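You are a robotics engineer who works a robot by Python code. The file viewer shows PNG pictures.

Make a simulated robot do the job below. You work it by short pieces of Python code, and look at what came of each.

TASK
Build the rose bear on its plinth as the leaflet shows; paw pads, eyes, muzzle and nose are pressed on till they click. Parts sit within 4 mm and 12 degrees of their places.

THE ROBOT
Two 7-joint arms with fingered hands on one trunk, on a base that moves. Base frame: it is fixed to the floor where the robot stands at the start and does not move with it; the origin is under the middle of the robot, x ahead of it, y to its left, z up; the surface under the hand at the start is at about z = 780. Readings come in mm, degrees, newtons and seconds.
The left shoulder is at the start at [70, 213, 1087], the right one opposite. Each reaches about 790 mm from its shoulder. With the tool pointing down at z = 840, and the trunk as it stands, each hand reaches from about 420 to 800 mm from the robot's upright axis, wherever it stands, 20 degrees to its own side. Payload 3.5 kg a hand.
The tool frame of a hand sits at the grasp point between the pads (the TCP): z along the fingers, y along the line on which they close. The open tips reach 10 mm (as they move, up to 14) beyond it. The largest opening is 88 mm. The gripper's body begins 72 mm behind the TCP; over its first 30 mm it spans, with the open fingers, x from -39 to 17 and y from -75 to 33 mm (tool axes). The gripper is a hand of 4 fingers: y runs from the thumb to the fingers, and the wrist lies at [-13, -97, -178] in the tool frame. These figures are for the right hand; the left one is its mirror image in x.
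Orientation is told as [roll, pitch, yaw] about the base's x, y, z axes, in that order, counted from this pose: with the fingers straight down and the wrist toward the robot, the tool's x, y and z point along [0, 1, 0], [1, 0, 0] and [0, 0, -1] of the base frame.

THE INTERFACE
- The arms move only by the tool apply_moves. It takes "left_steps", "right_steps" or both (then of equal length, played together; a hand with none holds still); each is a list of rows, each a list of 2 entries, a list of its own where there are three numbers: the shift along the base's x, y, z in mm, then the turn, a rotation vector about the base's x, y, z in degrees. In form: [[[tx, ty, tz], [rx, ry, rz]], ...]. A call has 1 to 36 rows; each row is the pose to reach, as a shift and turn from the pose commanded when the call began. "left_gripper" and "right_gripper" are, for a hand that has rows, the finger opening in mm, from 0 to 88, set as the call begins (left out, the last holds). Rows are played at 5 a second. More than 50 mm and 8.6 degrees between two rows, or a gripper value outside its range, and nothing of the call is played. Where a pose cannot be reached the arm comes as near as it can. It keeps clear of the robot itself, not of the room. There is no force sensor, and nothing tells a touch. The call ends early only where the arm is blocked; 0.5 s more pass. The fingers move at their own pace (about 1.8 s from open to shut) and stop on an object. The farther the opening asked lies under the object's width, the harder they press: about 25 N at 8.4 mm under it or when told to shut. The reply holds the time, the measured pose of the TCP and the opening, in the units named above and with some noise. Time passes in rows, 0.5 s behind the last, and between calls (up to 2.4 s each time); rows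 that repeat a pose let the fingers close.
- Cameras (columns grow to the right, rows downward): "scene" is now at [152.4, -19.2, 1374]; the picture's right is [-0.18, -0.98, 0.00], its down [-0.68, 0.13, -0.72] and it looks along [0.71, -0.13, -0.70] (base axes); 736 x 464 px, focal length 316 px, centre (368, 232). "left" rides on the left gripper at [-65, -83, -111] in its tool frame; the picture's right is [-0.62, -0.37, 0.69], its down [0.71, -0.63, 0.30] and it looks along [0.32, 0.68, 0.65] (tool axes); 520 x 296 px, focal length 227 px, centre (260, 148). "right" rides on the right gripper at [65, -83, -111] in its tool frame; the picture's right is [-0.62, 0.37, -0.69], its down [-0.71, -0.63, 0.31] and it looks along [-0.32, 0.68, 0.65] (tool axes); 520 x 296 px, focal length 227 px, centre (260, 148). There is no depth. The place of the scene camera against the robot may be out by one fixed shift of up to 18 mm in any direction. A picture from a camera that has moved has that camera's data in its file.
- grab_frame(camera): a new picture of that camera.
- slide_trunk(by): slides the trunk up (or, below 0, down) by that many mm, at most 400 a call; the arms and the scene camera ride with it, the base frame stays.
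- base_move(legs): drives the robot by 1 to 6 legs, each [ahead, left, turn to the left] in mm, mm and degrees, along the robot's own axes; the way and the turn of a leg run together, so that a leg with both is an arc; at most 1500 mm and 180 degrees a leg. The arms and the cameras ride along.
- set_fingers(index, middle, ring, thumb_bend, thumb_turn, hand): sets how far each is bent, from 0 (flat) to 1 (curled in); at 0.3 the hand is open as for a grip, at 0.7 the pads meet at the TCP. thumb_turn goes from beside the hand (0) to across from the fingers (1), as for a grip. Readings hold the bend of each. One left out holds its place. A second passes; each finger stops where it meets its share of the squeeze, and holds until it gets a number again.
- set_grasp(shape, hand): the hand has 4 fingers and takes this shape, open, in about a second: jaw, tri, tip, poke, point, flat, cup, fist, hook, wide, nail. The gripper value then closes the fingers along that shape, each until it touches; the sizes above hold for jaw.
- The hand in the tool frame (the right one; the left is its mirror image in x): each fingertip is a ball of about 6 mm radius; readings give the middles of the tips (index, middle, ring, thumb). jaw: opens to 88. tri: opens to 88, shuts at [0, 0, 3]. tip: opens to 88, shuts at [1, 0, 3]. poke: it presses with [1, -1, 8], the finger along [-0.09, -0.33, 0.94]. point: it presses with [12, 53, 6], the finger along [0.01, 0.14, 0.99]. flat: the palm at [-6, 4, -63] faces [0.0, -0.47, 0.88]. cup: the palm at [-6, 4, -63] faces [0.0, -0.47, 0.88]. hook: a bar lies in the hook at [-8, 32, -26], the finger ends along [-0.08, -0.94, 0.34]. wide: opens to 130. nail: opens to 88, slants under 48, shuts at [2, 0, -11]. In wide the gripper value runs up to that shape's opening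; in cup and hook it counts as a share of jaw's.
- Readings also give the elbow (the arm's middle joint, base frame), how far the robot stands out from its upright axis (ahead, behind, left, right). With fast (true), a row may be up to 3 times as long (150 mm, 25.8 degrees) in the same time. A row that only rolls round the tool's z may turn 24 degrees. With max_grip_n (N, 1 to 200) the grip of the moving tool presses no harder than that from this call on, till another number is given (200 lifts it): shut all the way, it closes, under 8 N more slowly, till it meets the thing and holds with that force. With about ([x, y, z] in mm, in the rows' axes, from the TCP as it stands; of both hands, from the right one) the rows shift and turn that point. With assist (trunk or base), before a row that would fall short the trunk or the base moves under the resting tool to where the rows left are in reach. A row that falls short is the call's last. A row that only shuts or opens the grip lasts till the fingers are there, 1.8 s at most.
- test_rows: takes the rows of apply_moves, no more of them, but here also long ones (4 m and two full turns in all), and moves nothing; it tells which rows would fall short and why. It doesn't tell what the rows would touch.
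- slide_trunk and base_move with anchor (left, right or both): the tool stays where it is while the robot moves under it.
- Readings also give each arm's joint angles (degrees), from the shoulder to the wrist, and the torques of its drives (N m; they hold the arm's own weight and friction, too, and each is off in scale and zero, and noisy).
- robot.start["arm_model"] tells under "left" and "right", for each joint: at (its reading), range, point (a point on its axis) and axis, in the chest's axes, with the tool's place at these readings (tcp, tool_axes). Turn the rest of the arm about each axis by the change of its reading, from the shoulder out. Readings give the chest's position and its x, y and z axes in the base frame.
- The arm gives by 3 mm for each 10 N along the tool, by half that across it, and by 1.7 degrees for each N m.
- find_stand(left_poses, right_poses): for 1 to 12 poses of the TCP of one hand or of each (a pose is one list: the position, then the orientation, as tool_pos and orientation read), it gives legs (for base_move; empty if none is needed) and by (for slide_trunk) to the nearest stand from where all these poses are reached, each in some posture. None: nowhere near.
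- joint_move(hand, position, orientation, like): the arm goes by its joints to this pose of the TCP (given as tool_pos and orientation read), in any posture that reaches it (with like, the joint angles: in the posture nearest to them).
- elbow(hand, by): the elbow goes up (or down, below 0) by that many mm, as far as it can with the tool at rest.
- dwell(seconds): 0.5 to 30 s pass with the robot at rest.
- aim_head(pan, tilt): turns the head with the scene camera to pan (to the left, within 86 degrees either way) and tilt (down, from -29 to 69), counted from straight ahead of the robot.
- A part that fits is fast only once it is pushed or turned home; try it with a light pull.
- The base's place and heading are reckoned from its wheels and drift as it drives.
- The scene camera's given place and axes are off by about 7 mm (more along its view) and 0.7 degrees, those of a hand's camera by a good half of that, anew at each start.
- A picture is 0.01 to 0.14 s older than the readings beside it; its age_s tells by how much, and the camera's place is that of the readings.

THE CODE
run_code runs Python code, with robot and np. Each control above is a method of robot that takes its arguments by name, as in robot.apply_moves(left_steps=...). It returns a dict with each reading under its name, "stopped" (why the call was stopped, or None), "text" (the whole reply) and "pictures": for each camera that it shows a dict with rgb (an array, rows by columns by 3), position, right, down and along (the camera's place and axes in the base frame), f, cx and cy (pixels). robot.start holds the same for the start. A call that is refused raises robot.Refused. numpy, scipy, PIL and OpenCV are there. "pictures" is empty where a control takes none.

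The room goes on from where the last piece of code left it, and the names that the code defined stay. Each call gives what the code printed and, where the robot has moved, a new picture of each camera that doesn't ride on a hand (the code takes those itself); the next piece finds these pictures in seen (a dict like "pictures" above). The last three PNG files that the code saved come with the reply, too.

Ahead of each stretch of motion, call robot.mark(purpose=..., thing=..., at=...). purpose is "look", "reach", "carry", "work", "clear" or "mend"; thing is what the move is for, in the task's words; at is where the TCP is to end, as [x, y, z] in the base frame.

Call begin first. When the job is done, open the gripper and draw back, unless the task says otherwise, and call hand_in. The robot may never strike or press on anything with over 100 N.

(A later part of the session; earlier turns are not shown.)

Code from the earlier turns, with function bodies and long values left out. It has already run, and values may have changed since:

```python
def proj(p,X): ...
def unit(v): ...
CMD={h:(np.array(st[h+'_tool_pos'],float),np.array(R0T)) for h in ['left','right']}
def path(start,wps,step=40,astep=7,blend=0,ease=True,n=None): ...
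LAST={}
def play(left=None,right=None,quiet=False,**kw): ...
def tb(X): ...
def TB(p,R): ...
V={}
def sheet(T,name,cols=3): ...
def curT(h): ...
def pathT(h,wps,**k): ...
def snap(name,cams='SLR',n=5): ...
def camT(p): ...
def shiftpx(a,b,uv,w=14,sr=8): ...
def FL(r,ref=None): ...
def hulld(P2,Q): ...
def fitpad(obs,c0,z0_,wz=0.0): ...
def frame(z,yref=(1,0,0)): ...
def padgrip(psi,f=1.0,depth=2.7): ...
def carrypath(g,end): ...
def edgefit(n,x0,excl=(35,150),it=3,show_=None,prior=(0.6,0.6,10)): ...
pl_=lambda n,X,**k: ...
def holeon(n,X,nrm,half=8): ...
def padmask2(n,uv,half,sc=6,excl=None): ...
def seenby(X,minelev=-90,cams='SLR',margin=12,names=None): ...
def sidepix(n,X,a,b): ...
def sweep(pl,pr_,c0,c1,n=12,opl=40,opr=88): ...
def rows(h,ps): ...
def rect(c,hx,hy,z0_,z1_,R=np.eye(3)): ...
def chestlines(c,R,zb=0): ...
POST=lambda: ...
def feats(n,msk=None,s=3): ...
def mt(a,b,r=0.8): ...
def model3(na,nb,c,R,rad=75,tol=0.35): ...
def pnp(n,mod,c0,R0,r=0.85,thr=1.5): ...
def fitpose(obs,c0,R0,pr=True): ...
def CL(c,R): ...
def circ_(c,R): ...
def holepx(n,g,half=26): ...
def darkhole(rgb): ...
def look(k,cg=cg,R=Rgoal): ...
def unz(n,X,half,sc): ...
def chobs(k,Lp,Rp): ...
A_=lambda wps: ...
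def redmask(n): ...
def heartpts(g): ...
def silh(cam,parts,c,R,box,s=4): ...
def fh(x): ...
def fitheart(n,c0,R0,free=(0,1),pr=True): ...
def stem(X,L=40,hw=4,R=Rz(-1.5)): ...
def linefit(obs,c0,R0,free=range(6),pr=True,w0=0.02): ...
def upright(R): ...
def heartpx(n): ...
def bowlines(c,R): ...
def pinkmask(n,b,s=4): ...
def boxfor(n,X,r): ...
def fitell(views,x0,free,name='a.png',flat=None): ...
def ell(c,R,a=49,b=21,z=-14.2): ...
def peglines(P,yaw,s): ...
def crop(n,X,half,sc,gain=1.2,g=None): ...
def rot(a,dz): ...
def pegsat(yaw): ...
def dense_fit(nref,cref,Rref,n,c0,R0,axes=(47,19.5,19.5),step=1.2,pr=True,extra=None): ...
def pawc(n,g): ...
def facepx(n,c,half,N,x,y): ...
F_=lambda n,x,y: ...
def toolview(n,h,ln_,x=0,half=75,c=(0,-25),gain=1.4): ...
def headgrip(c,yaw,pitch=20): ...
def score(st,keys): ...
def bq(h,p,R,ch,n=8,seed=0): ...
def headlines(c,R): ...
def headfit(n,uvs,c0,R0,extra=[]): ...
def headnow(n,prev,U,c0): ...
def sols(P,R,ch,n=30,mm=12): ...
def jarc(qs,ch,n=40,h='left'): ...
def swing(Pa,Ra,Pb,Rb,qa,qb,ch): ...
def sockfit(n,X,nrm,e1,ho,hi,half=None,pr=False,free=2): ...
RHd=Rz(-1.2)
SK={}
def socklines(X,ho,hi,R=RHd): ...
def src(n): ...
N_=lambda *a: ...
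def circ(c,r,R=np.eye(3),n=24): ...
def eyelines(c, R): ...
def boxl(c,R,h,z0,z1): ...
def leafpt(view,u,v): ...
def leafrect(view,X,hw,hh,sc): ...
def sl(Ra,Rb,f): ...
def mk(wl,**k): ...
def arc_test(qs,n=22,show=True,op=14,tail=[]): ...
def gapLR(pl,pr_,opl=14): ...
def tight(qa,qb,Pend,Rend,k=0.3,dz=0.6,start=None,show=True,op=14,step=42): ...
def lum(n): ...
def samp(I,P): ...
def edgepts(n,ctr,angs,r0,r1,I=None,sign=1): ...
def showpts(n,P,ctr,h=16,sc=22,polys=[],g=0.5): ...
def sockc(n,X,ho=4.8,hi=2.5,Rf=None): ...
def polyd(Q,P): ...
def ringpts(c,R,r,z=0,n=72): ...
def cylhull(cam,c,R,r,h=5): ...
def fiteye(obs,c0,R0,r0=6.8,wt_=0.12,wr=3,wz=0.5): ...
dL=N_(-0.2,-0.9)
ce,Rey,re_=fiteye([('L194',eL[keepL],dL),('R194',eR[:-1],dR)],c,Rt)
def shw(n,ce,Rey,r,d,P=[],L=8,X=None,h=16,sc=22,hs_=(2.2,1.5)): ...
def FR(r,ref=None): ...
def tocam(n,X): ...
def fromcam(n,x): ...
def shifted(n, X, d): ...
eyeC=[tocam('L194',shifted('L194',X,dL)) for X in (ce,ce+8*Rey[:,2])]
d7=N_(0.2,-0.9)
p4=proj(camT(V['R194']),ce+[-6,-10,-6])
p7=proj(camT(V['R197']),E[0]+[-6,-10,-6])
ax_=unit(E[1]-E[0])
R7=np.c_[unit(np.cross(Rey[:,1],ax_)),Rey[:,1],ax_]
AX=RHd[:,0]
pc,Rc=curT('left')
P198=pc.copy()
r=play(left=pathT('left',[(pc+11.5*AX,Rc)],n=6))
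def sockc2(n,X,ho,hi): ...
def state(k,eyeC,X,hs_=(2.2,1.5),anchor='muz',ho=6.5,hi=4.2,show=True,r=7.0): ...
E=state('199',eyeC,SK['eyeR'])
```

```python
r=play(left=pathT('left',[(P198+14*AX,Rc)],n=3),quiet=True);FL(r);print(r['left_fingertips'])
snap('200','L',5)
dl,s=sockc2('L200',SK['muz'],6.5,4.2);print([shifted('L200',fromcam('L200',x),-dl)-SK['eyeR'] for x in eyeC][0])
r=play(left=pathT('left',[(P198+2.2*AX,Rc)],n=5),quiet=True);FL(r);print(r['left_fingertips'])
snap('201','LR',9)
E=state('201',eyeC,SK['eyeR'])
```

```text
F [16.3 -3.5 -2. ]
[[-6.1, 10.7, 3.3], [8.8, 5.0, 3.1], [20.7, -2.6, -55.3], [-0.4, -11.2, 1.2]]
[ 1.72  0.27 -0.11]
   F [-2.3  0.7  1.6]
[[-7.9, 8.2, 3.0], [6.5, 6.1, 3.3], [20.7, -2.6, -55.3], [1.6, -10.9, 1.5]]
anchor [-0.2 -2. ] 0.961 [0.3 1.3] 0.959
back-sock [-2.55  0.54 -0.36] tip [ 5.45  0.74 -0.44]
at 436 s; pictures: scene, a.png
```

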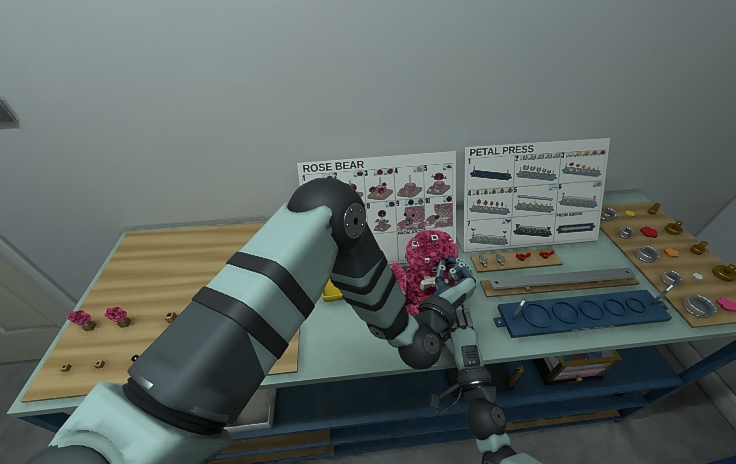

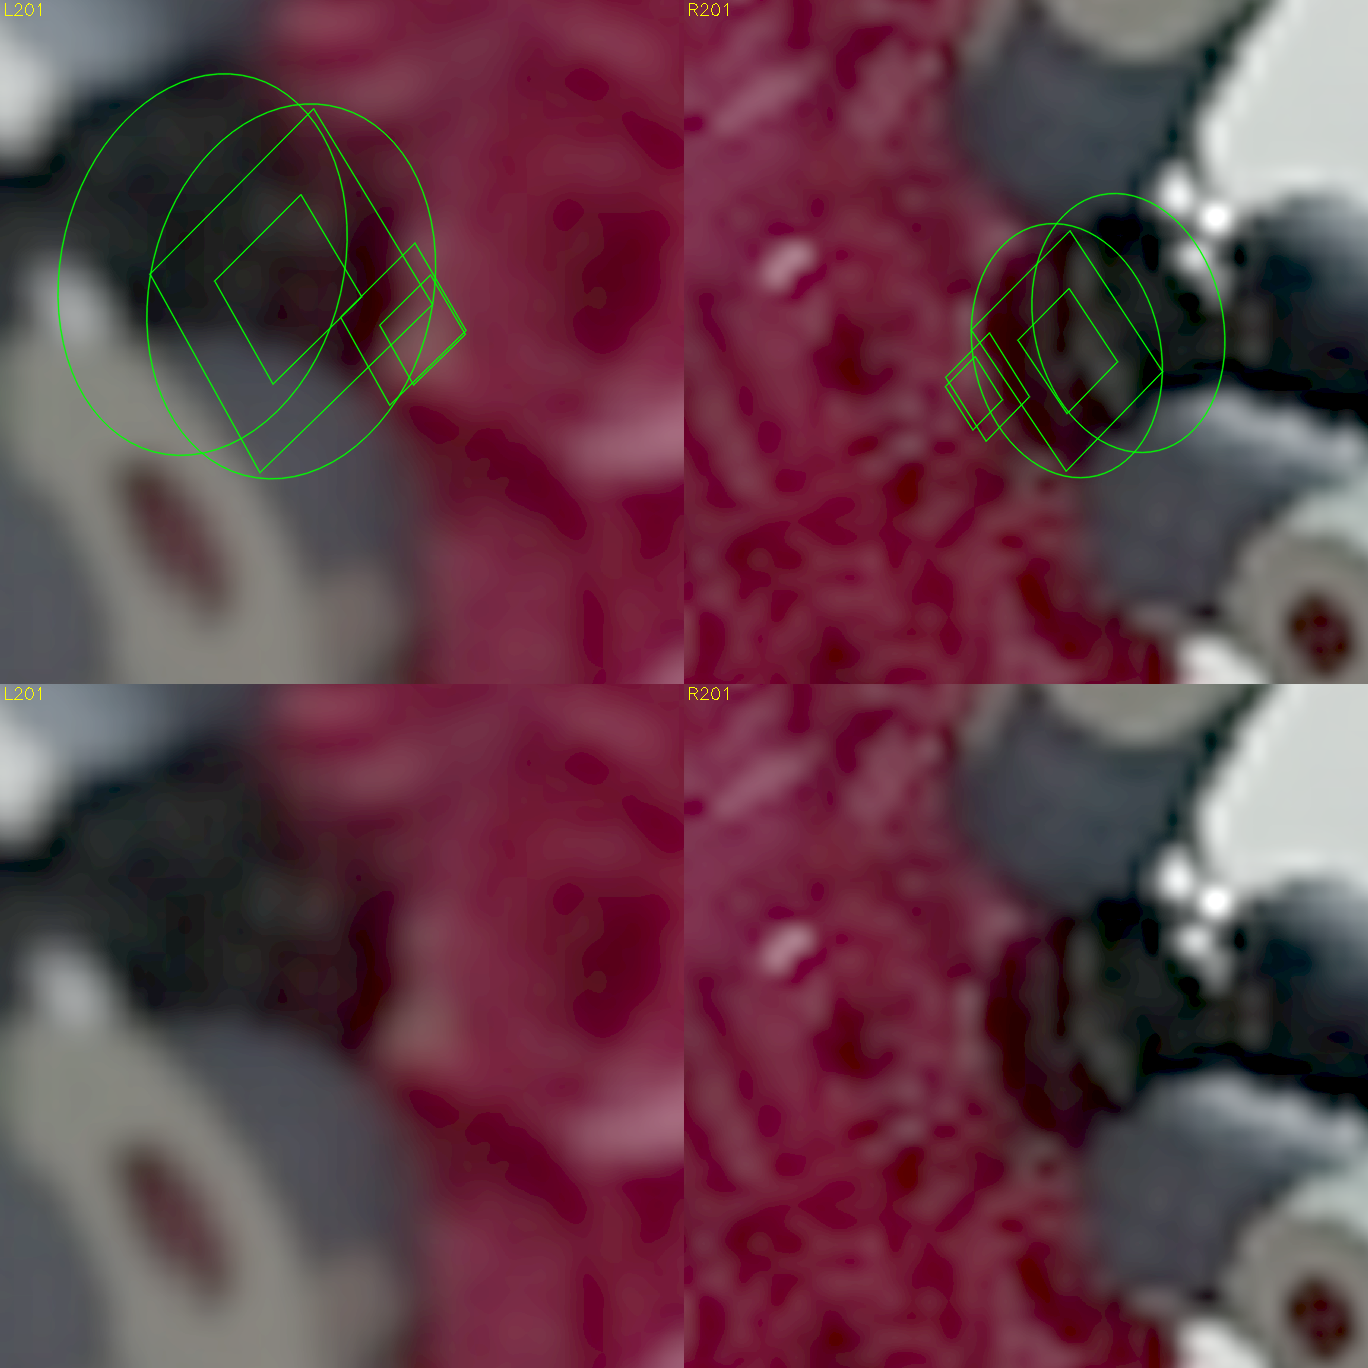

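```python
robot.mark(purpose='work',thing='eye',at=tb(P198+6*AX).round().tolist())
ps=pathT('left',[(P198-5.5*AX,Rc)],n=3)
ps+=[TB(*q) for q in path((P198-5.5*AX,Rc),[(P198+16.5*AX,Rc)],n=9)]
r=play(left=ps,quiet=True);FL(r);FR(r);print(r['left_fingertips'])
snap('202','LR',7)
E=state('202',eyeC,SK['eyeR'])
```

```text
F [22.7 -6.8 -3.1]
   FR [ -4.8  -0.2 -20.8] [-0.42 -0.26  0.5  -0.28 -0.23 -0.05 -0.14]
[[-7.3, 8.7, 4.0], [7.0, 5.2, 2.7], [20.7, -2.6, -55.3], [0.0, -11.1, 1.9]]
anchor [-0.9 -4.4] 0.962 [ 0.4 -0. ] 0.898
back-sock [ 1.18  0.23 -0.14] tip [ 9.21  0.47 -0.25]
at 439 s; pictures: scene, a.png
```

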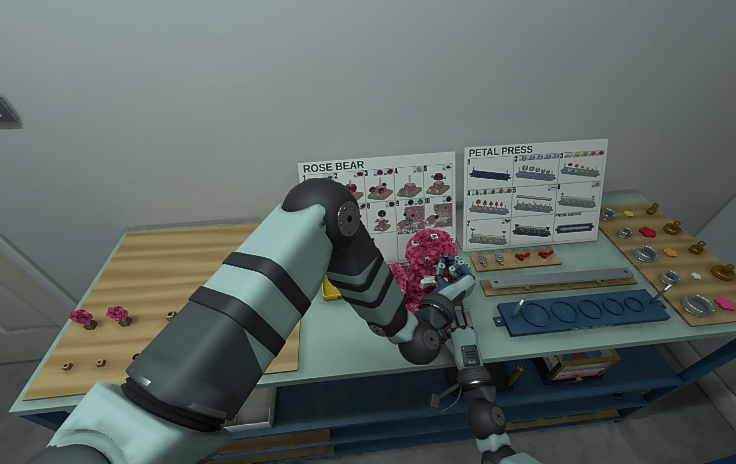

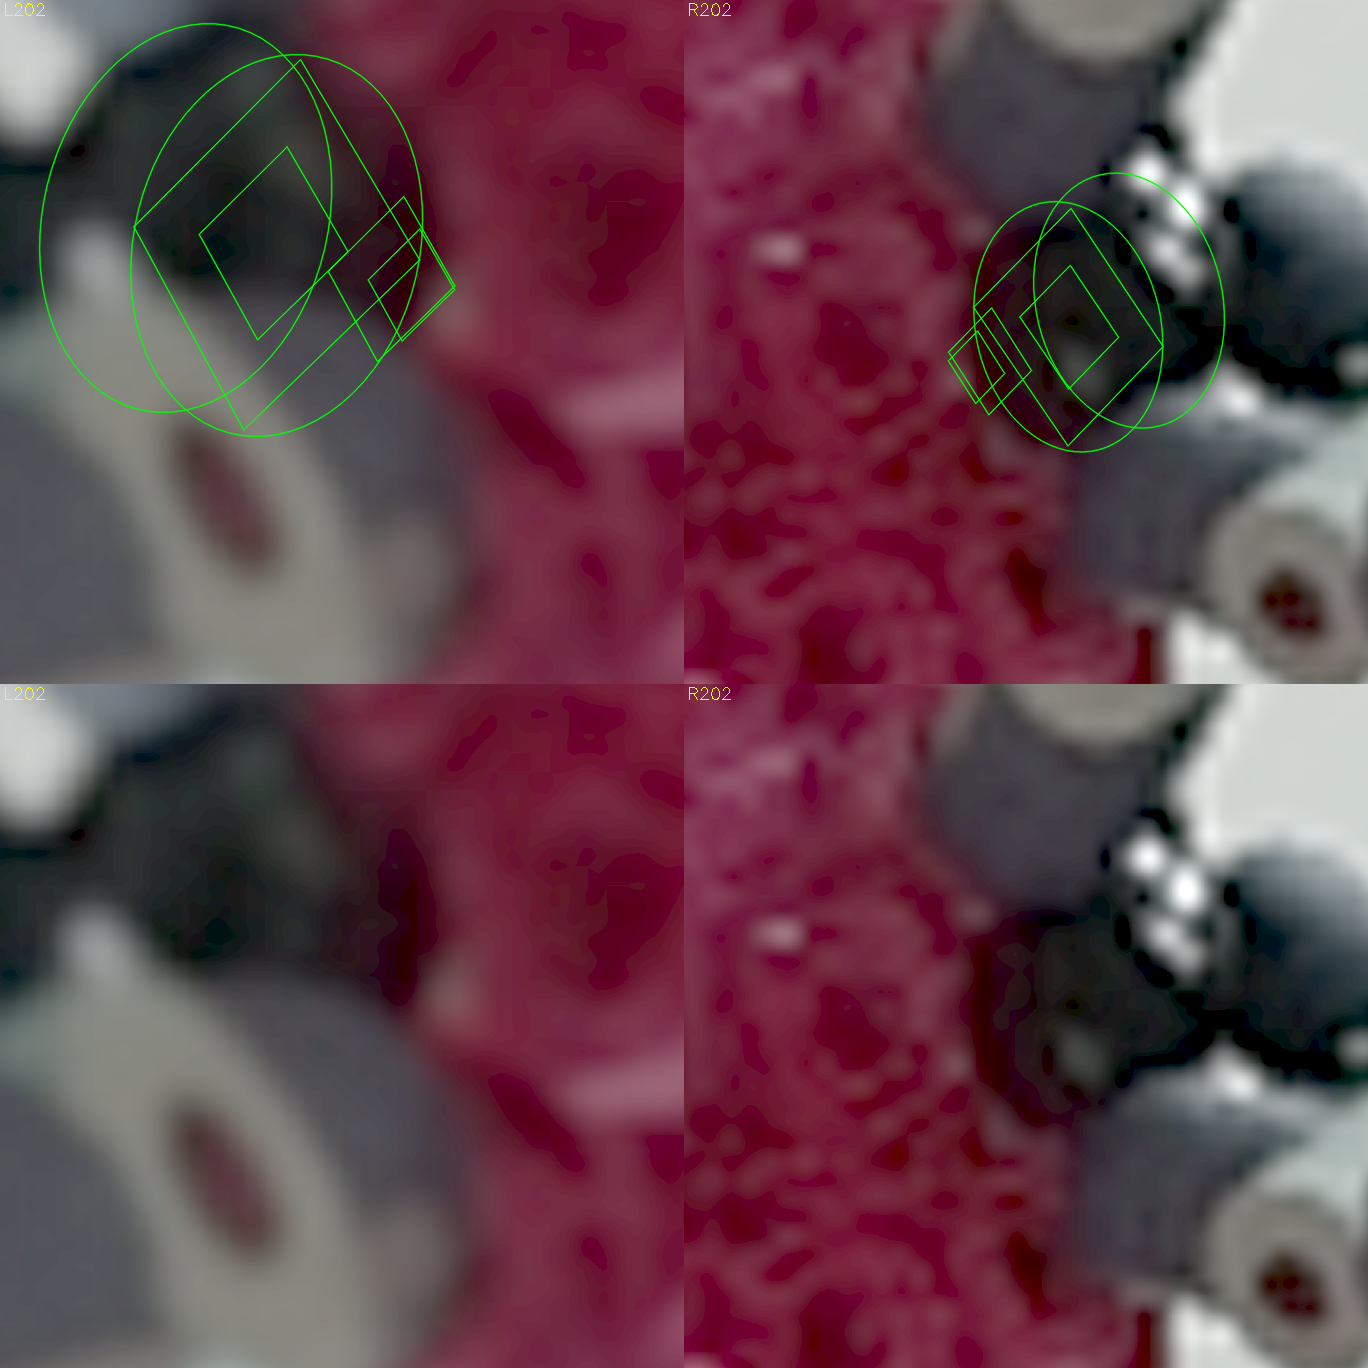

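```python
r=play(left=pathT('left',[(P198+5.5*AX,Rc)],n=4),quiet=True);FL(r);print(r['left_fingertips'])
snap('203','LR',5)
E=state('203',eyeC,SK['eyeR'],show=False)
r=play(left=[CMD['left']]*2+pathT('left',[(P198+1.2*AX,Rc)],n=5),quiet=True,left_gripper=0,max_grip_n=3);FL(r);print(r['left_fingertips'])
snap('204','LR',7)
E=state('204',eyeC,SK['eyeR'])
```

```text
F [0.5 1.4 1.9]
[[-6.8, 10.3, 3.6], [8.1, 5.6, 3.0], [20.7, -2.6, -55.3], [0.0, -11.1, 1.9]]
anchor [-1.3 -3.7] 0.957 [0.4 1. ] 0.93
back-sock [ 0.41  0.65 -0.08] tip [ 8.44  0.88 -0.16]
   F [ 1.1 -1.2 -0.7]
[[-6.4, 11.2, 2.9], [8.1, 6.1, 2.3], [20.2, -4.0, -51.9], [0.5, -12.2, 2.0]]
anchor [ 0.9 -3.2] 0.967 [-0.2  1.1] 0.942
back-sock [-1.66  0.03  0.49] tip [6.34 0.23 0.45]
at 442 s; pictures: scene, a.png
```

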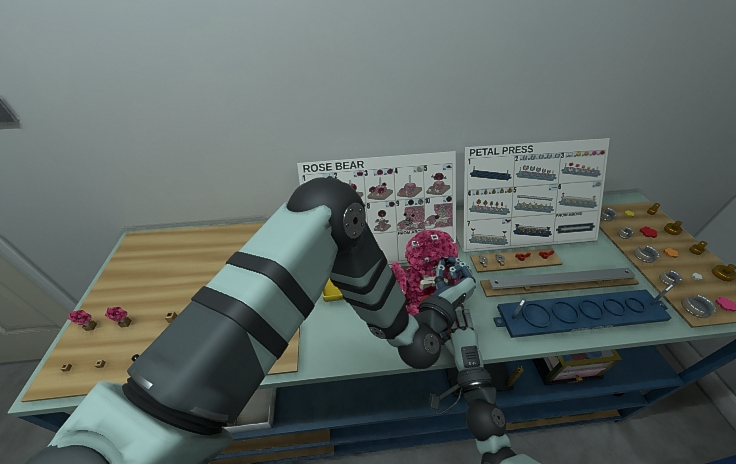

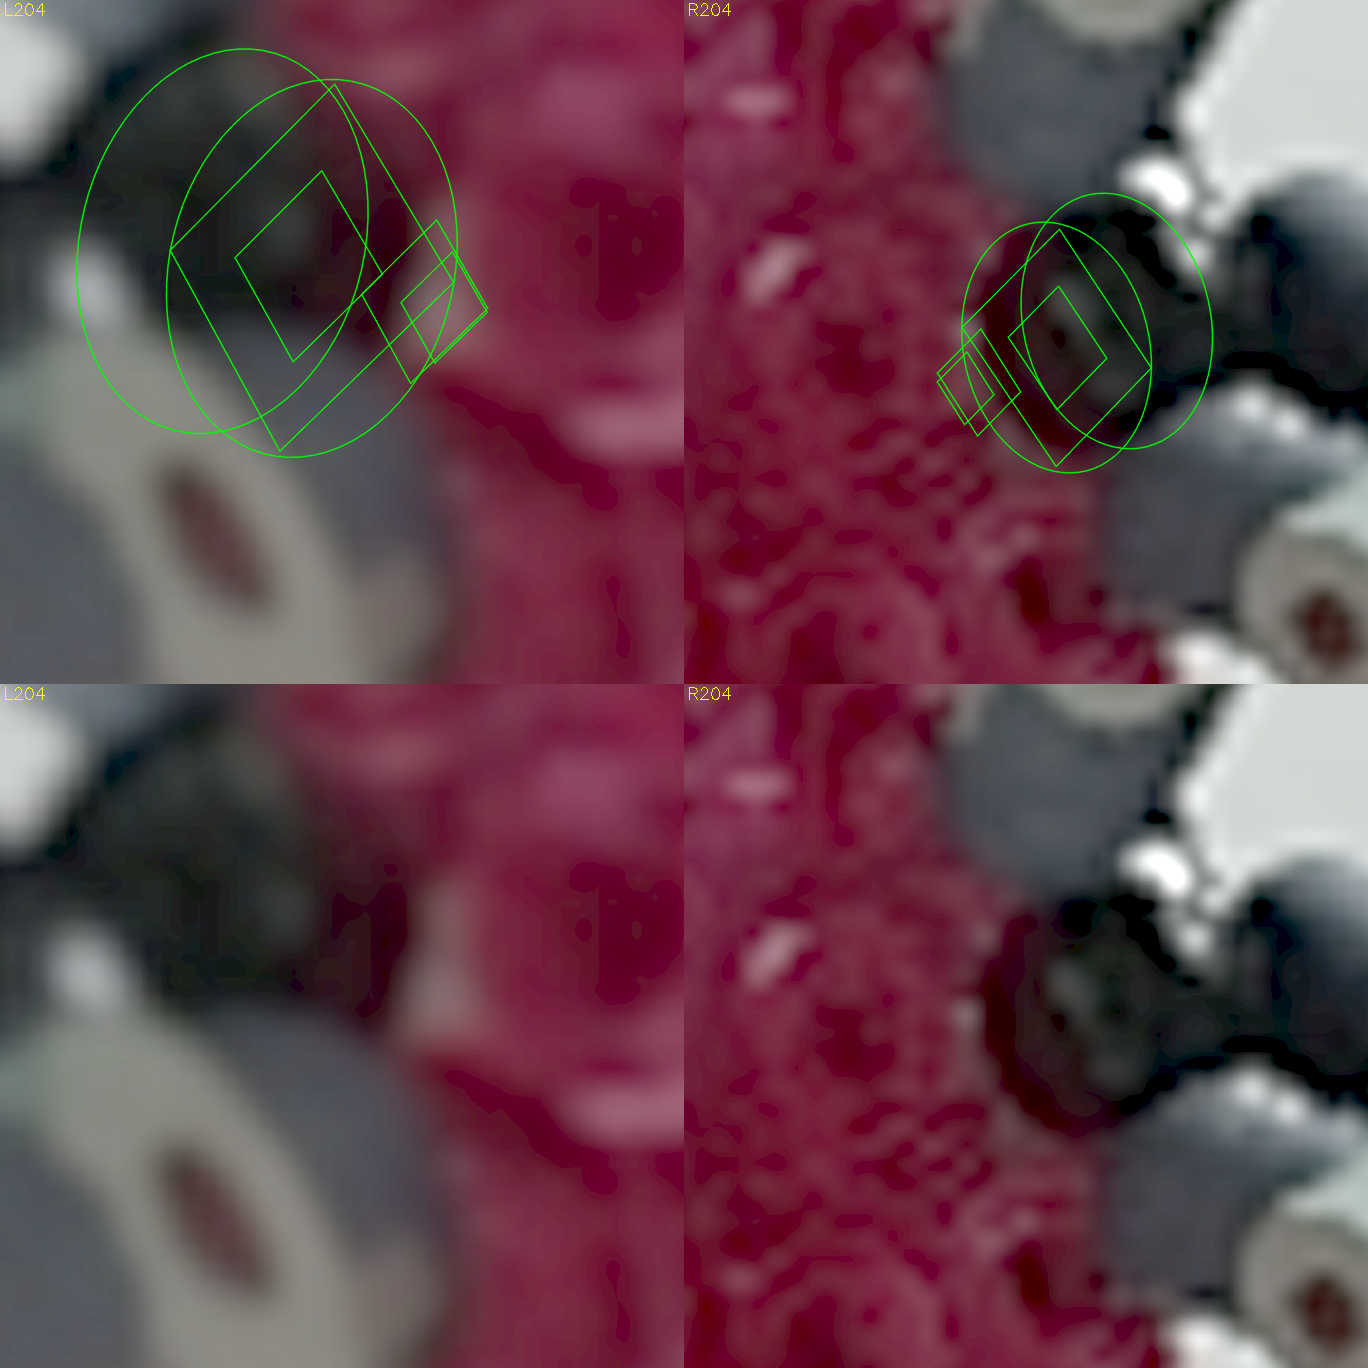

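```python
robot.mark(purpose='work',thing='eye',at=tb(P198+3*AX).round().tolist())
ps=[CMD['left']]+pathT('left',[(P198-5*AX,Rc)],n=3)
ps+=[TB(*q) for q in path((P198-5*AX,Rc),[(P198+3.2*AX,Rc)],n=4)]
r=play(left=ps,quiet=True,left_gripper=0,max_grip_n=10);FL(r);print(r['left_fingertips'])
snap('205','LR',5)
E=state('205',eyeC,SK['eyeR'])
```

```text
F [ 1.2 -0.5 -1.9]
[[-6.3, 10.6, 4.0], [6.6, 4.9, 3.7], [21.0, -3.8, -53.6], [0.3, -10.8, 2.6]]
anchor [ 1.3 -2.8] 0.971 [-1.4 -0.4] 0.947
back-sock [-0.99  0.24  0.6 ] tip [7.   0.44 0.56]
at 444 s; pictures: scene, a.png
```

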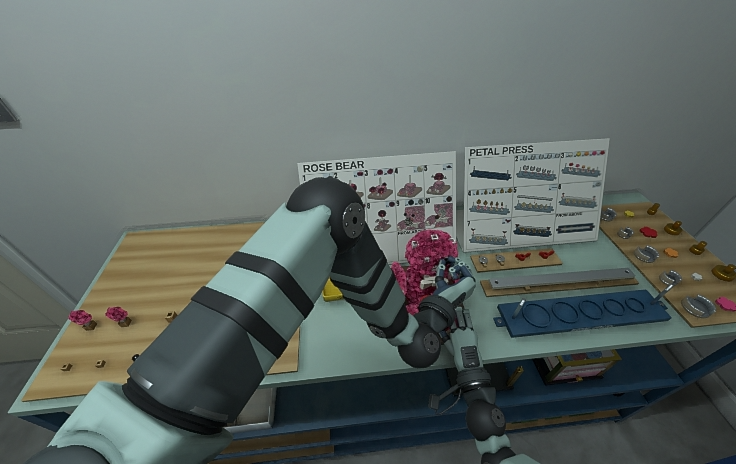

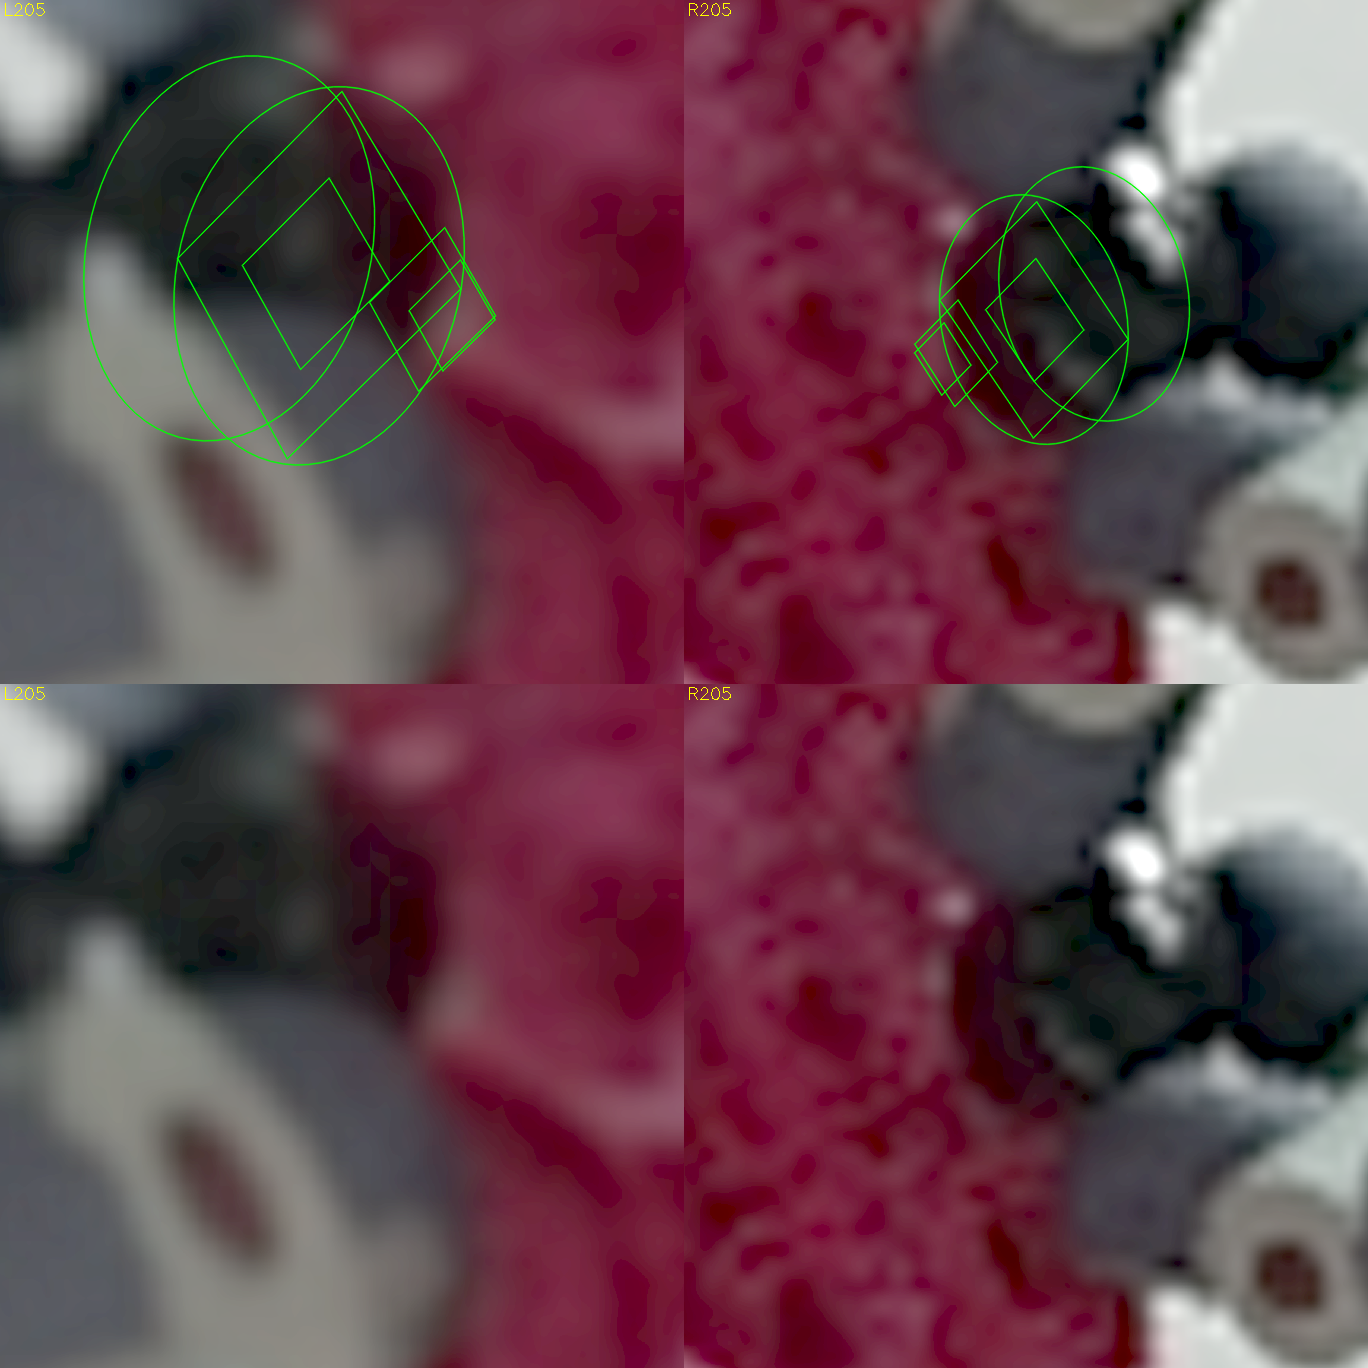

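```python
r=play(left=[CMD['left']]*2+pathT('left',[(P198-8*AX,Rc)],n=3),quiet=True,left_gripper=19);print(r['left_fingertips'])
snap('206','LR',7)
E=state('206',eyeC,SK['eyeR'])
```

```text
[[-6.9, 15.2, 2.8], [7.0, 14.8, 3.3], [20.9, -5.4, -47.2], [0.5, -16.5, 2.1]]
anchor [ 1.7 -1.7] 0.965 [-0.3  1.5] 0.945
back-sock [-12.59  -0.23   0.68] tip [-4.62 -0.05  0.63]
at 446 s; pictures: scene, a.png
```

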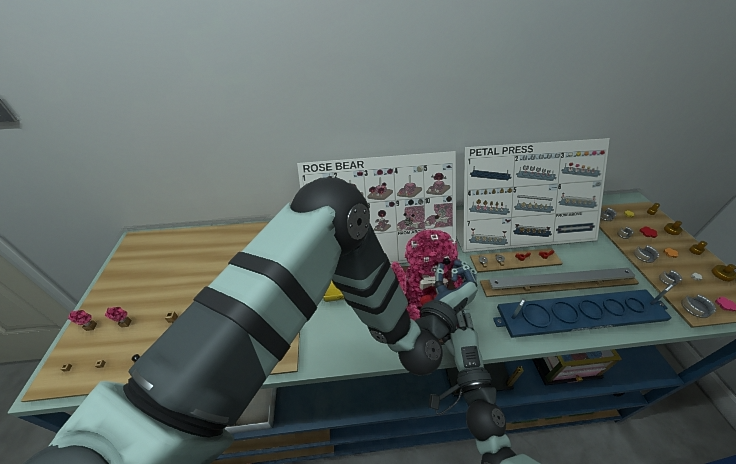

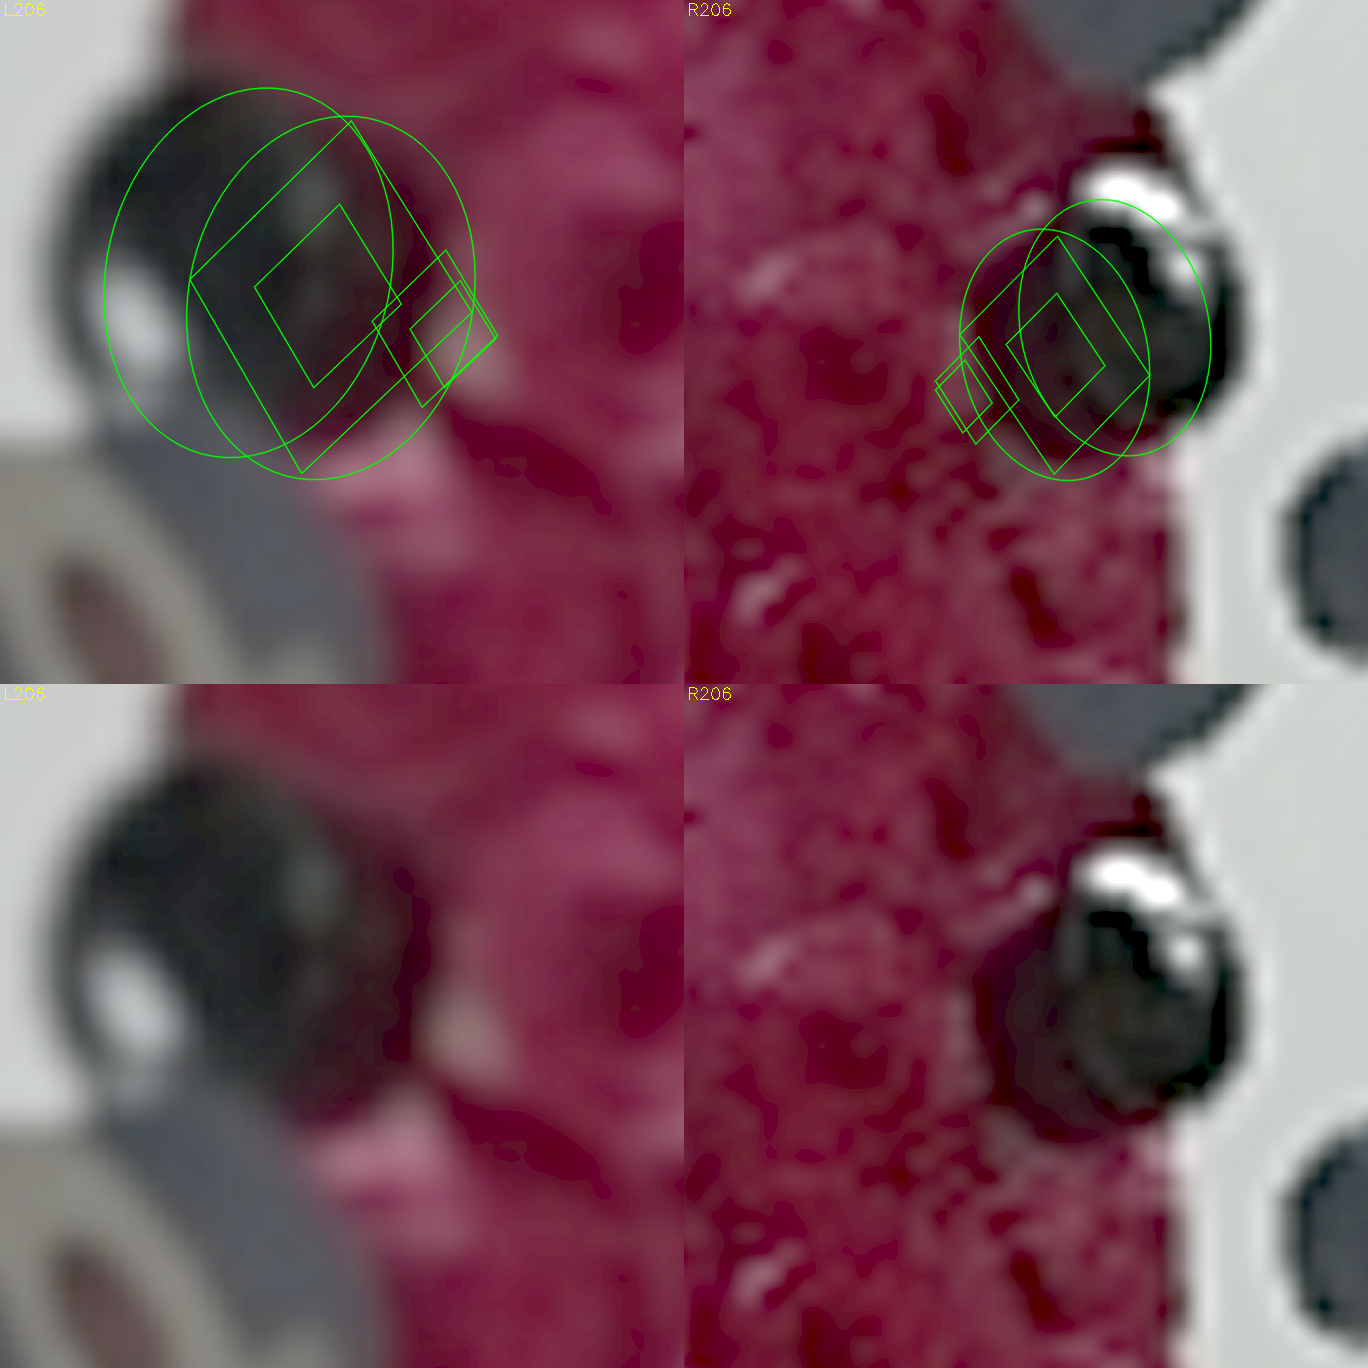

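```python
r=play(left=[CMD['left']]*2,quiet=True,left_gripper=0,max_grip_n=16);print(r['left_fingertips'],r['left_opening']);tqL0=np.array(r['left_joint torques'])
snap('207','LR',7)
def circum(tp):
    a,b,c=[np.array(tp[i][:2]) for i in(0,1,3)];M=2*np.array([b-a,c-a]);x=np.linalg.solve(M,[b@b-a@a,c@c-a@a]);return x,np.linalg.norm(a-x)
print(circum(r['left_fingertips']))
E=state('207',eyeC,SK['eyeR'])
```

```text
[[-6.1, 3.1, 2.7], [8.8, -1.1, 2.3], [20.3, -5.8, -48.6], [0.7, -0.2, 0.4]] 0.0
(array([ 7.26, 21.98]), np.float64(23.134615021164596))
anchor [ 1.4 -1.7] 0.971 [-0.6 -0.4] 0.923
back-sock [-12.36  -0.15   0.57] tip [-4.38  0.03  0.51]
at 453 s; pictures: scene, a.png
```

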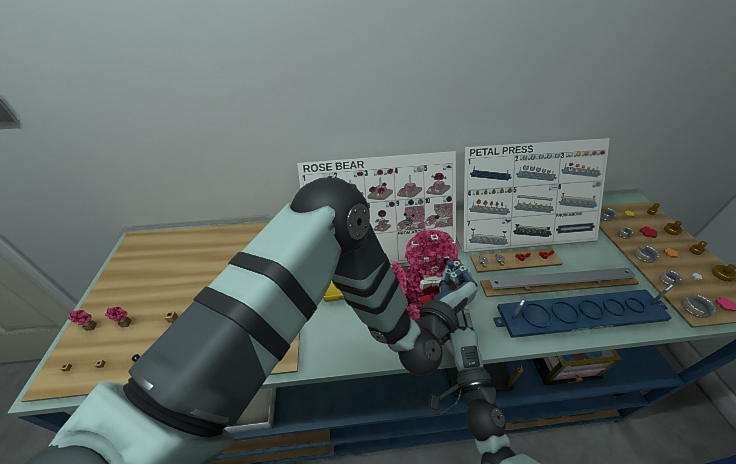

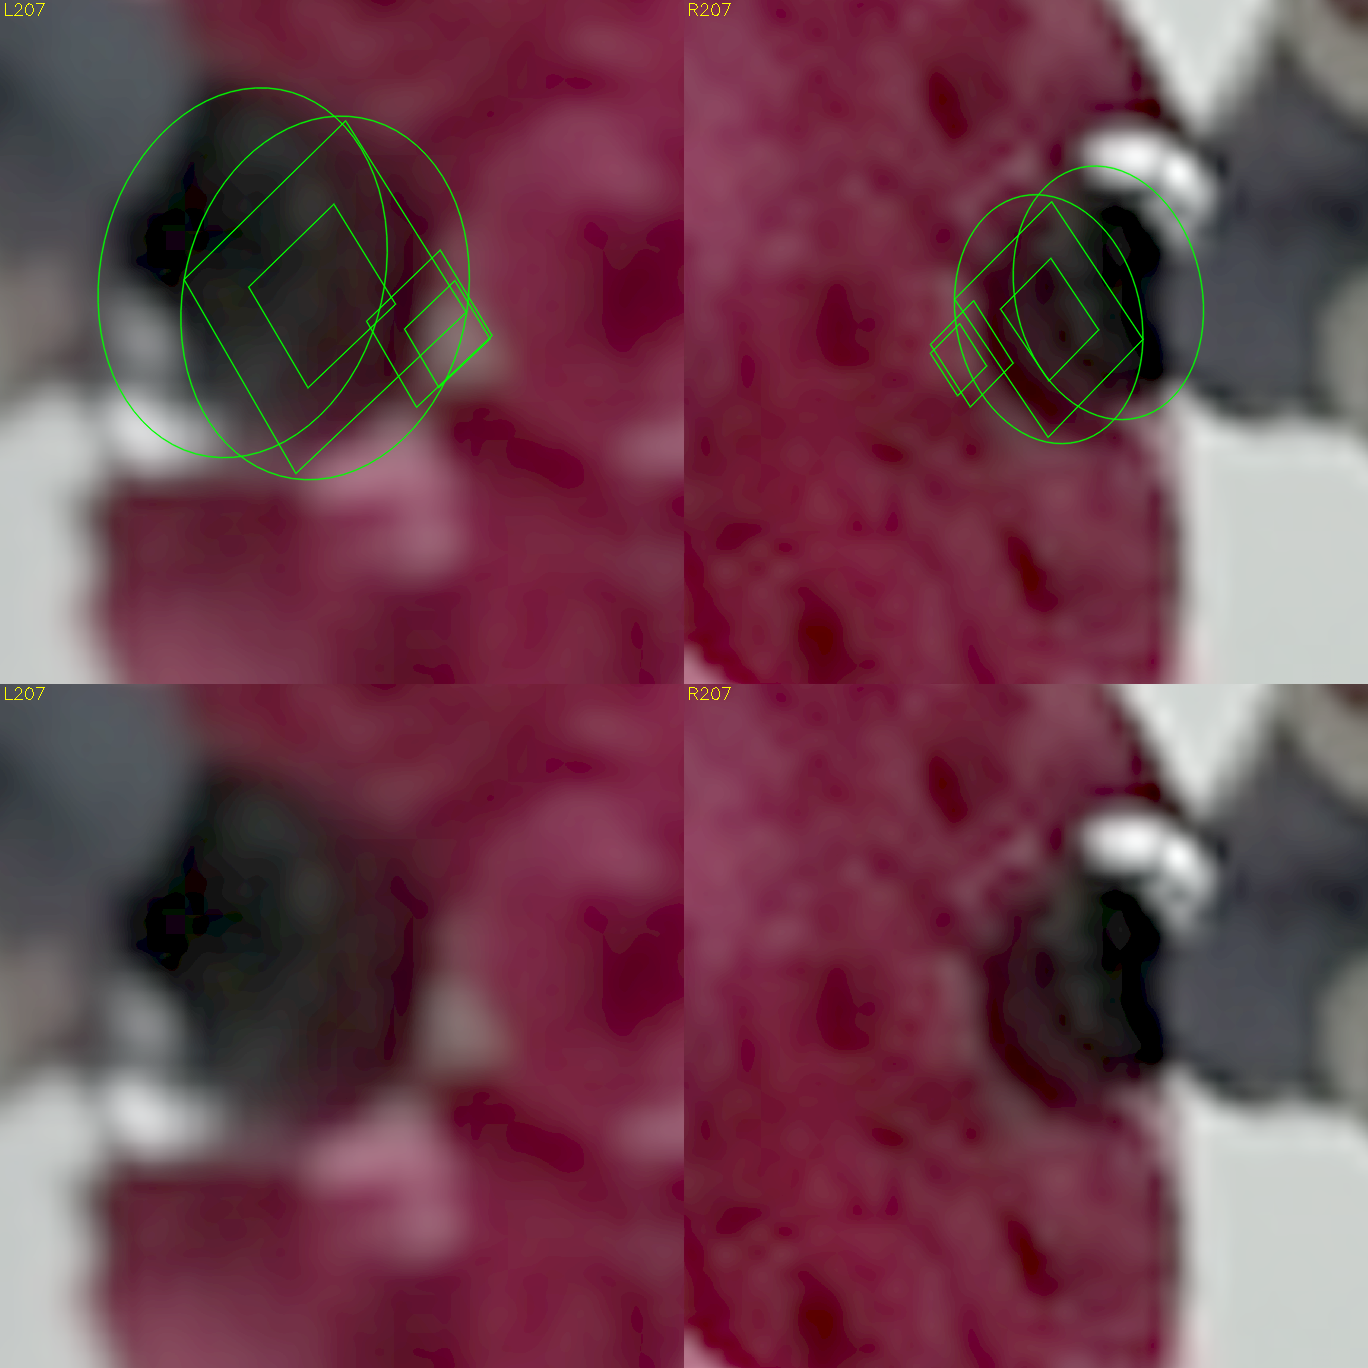

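```python
Pf=P198+[0,0,-1.0]
r=play(left=pathT('left',[(Pf+10*AX,Rc)],n=8),quiet=True);FL(r);FR(r);print(r['left_fingertips'])
snap('208','LR',7)
E=state('208',eyeC,SK['eyeR'])
```

```text
F [21.1 -5.9 -0.8]
   FR [ -2.2   0.1 -21.1] [-0.35 -0.15  0.49 -0.19 -0.07 -0.21 -0.14]
[[-8.0, 0.8, 3.8], [7.8, -0.5, 2.9], [20.8, -5.5, -52.8], [-0.1, -0.6, 0.5]]
anchor [-0.8 -6.4] 0.958 [0.2 1.9] 0.94
back-sock [-5.5   1.26 -0.76] tip [ 2.55  1.49 -0.83]
at 458 s; pictures: scene, a.png
```

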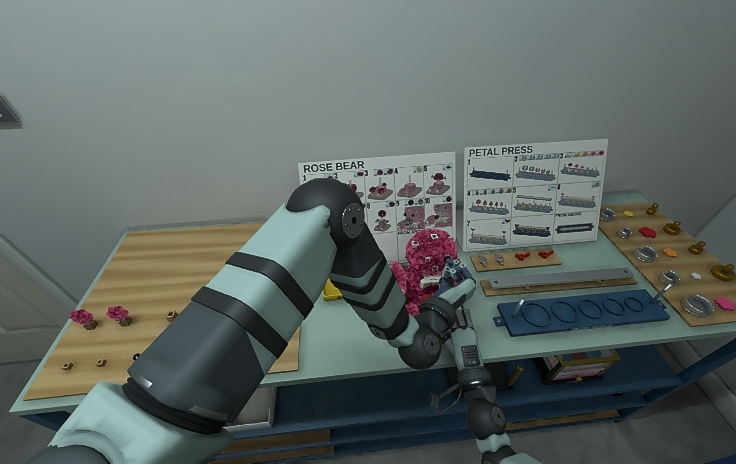

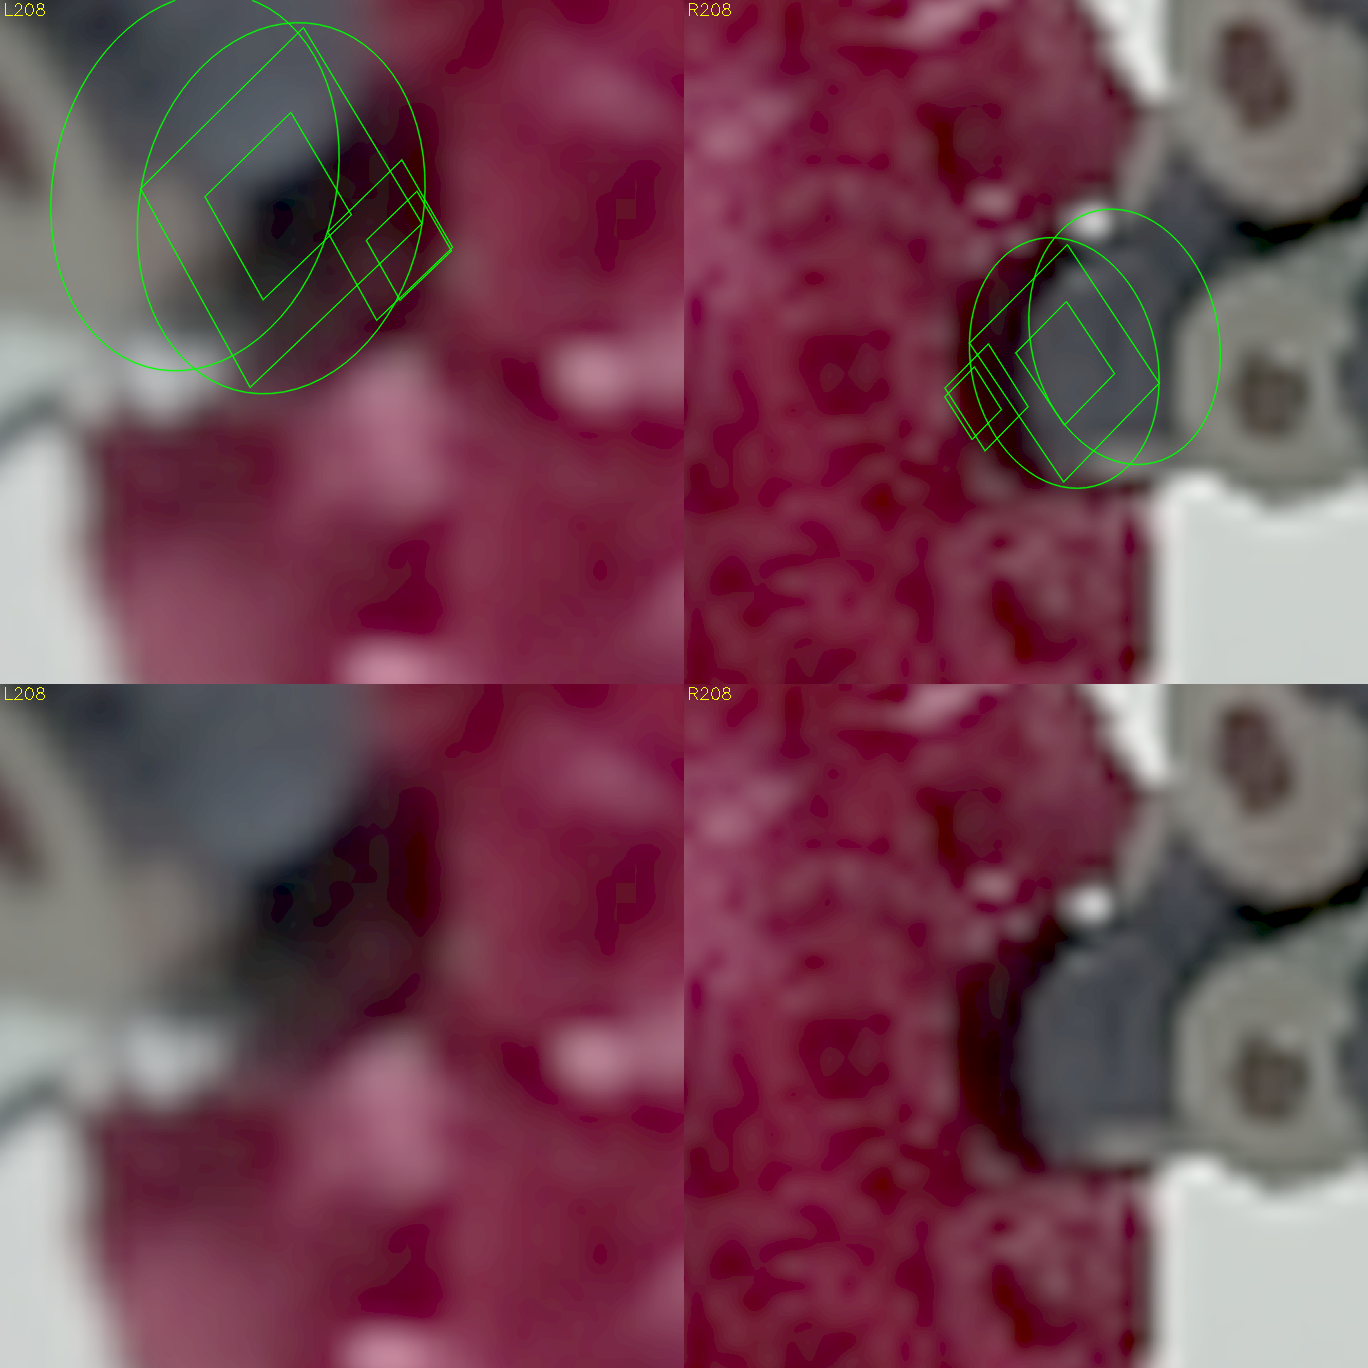

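```python
r=play(left=pathT('left',[(P198-3*AX,Rc)],n=3),quiet=True);FL(r)
r=play(left=pathT('left',[(P198-2.8*AX,Rc)],n=2)+[TB(*q) for q in path((P198-2.8*AX,Rc),[(P198+2.0*AX,Rc)],n=2)],quiet=True,left_gripper=17);print(r['left_fingertips'],r['time_s'])
tqL0=np.array(r['left_joint torques'])
snap('209','LR',9)
E=state('209',eyeC,SK['eyeR'])
```

```text
F [0.6 1.5 2.3]
[[-8.4, 14.8, 3.0], [6.5, 13.8, 3.8], [20.5, -5.8, -46.9], [-0.2, -16.4, 2.9]] 461.1
anchor [ 0.7 -1.8] 0.959 [-0.5  1.3] 0.97
back-sock [-2.25  0.73  0.35] tip [5.74 0.93 0.29]
at 461 s; pictures: scene, a.png
```

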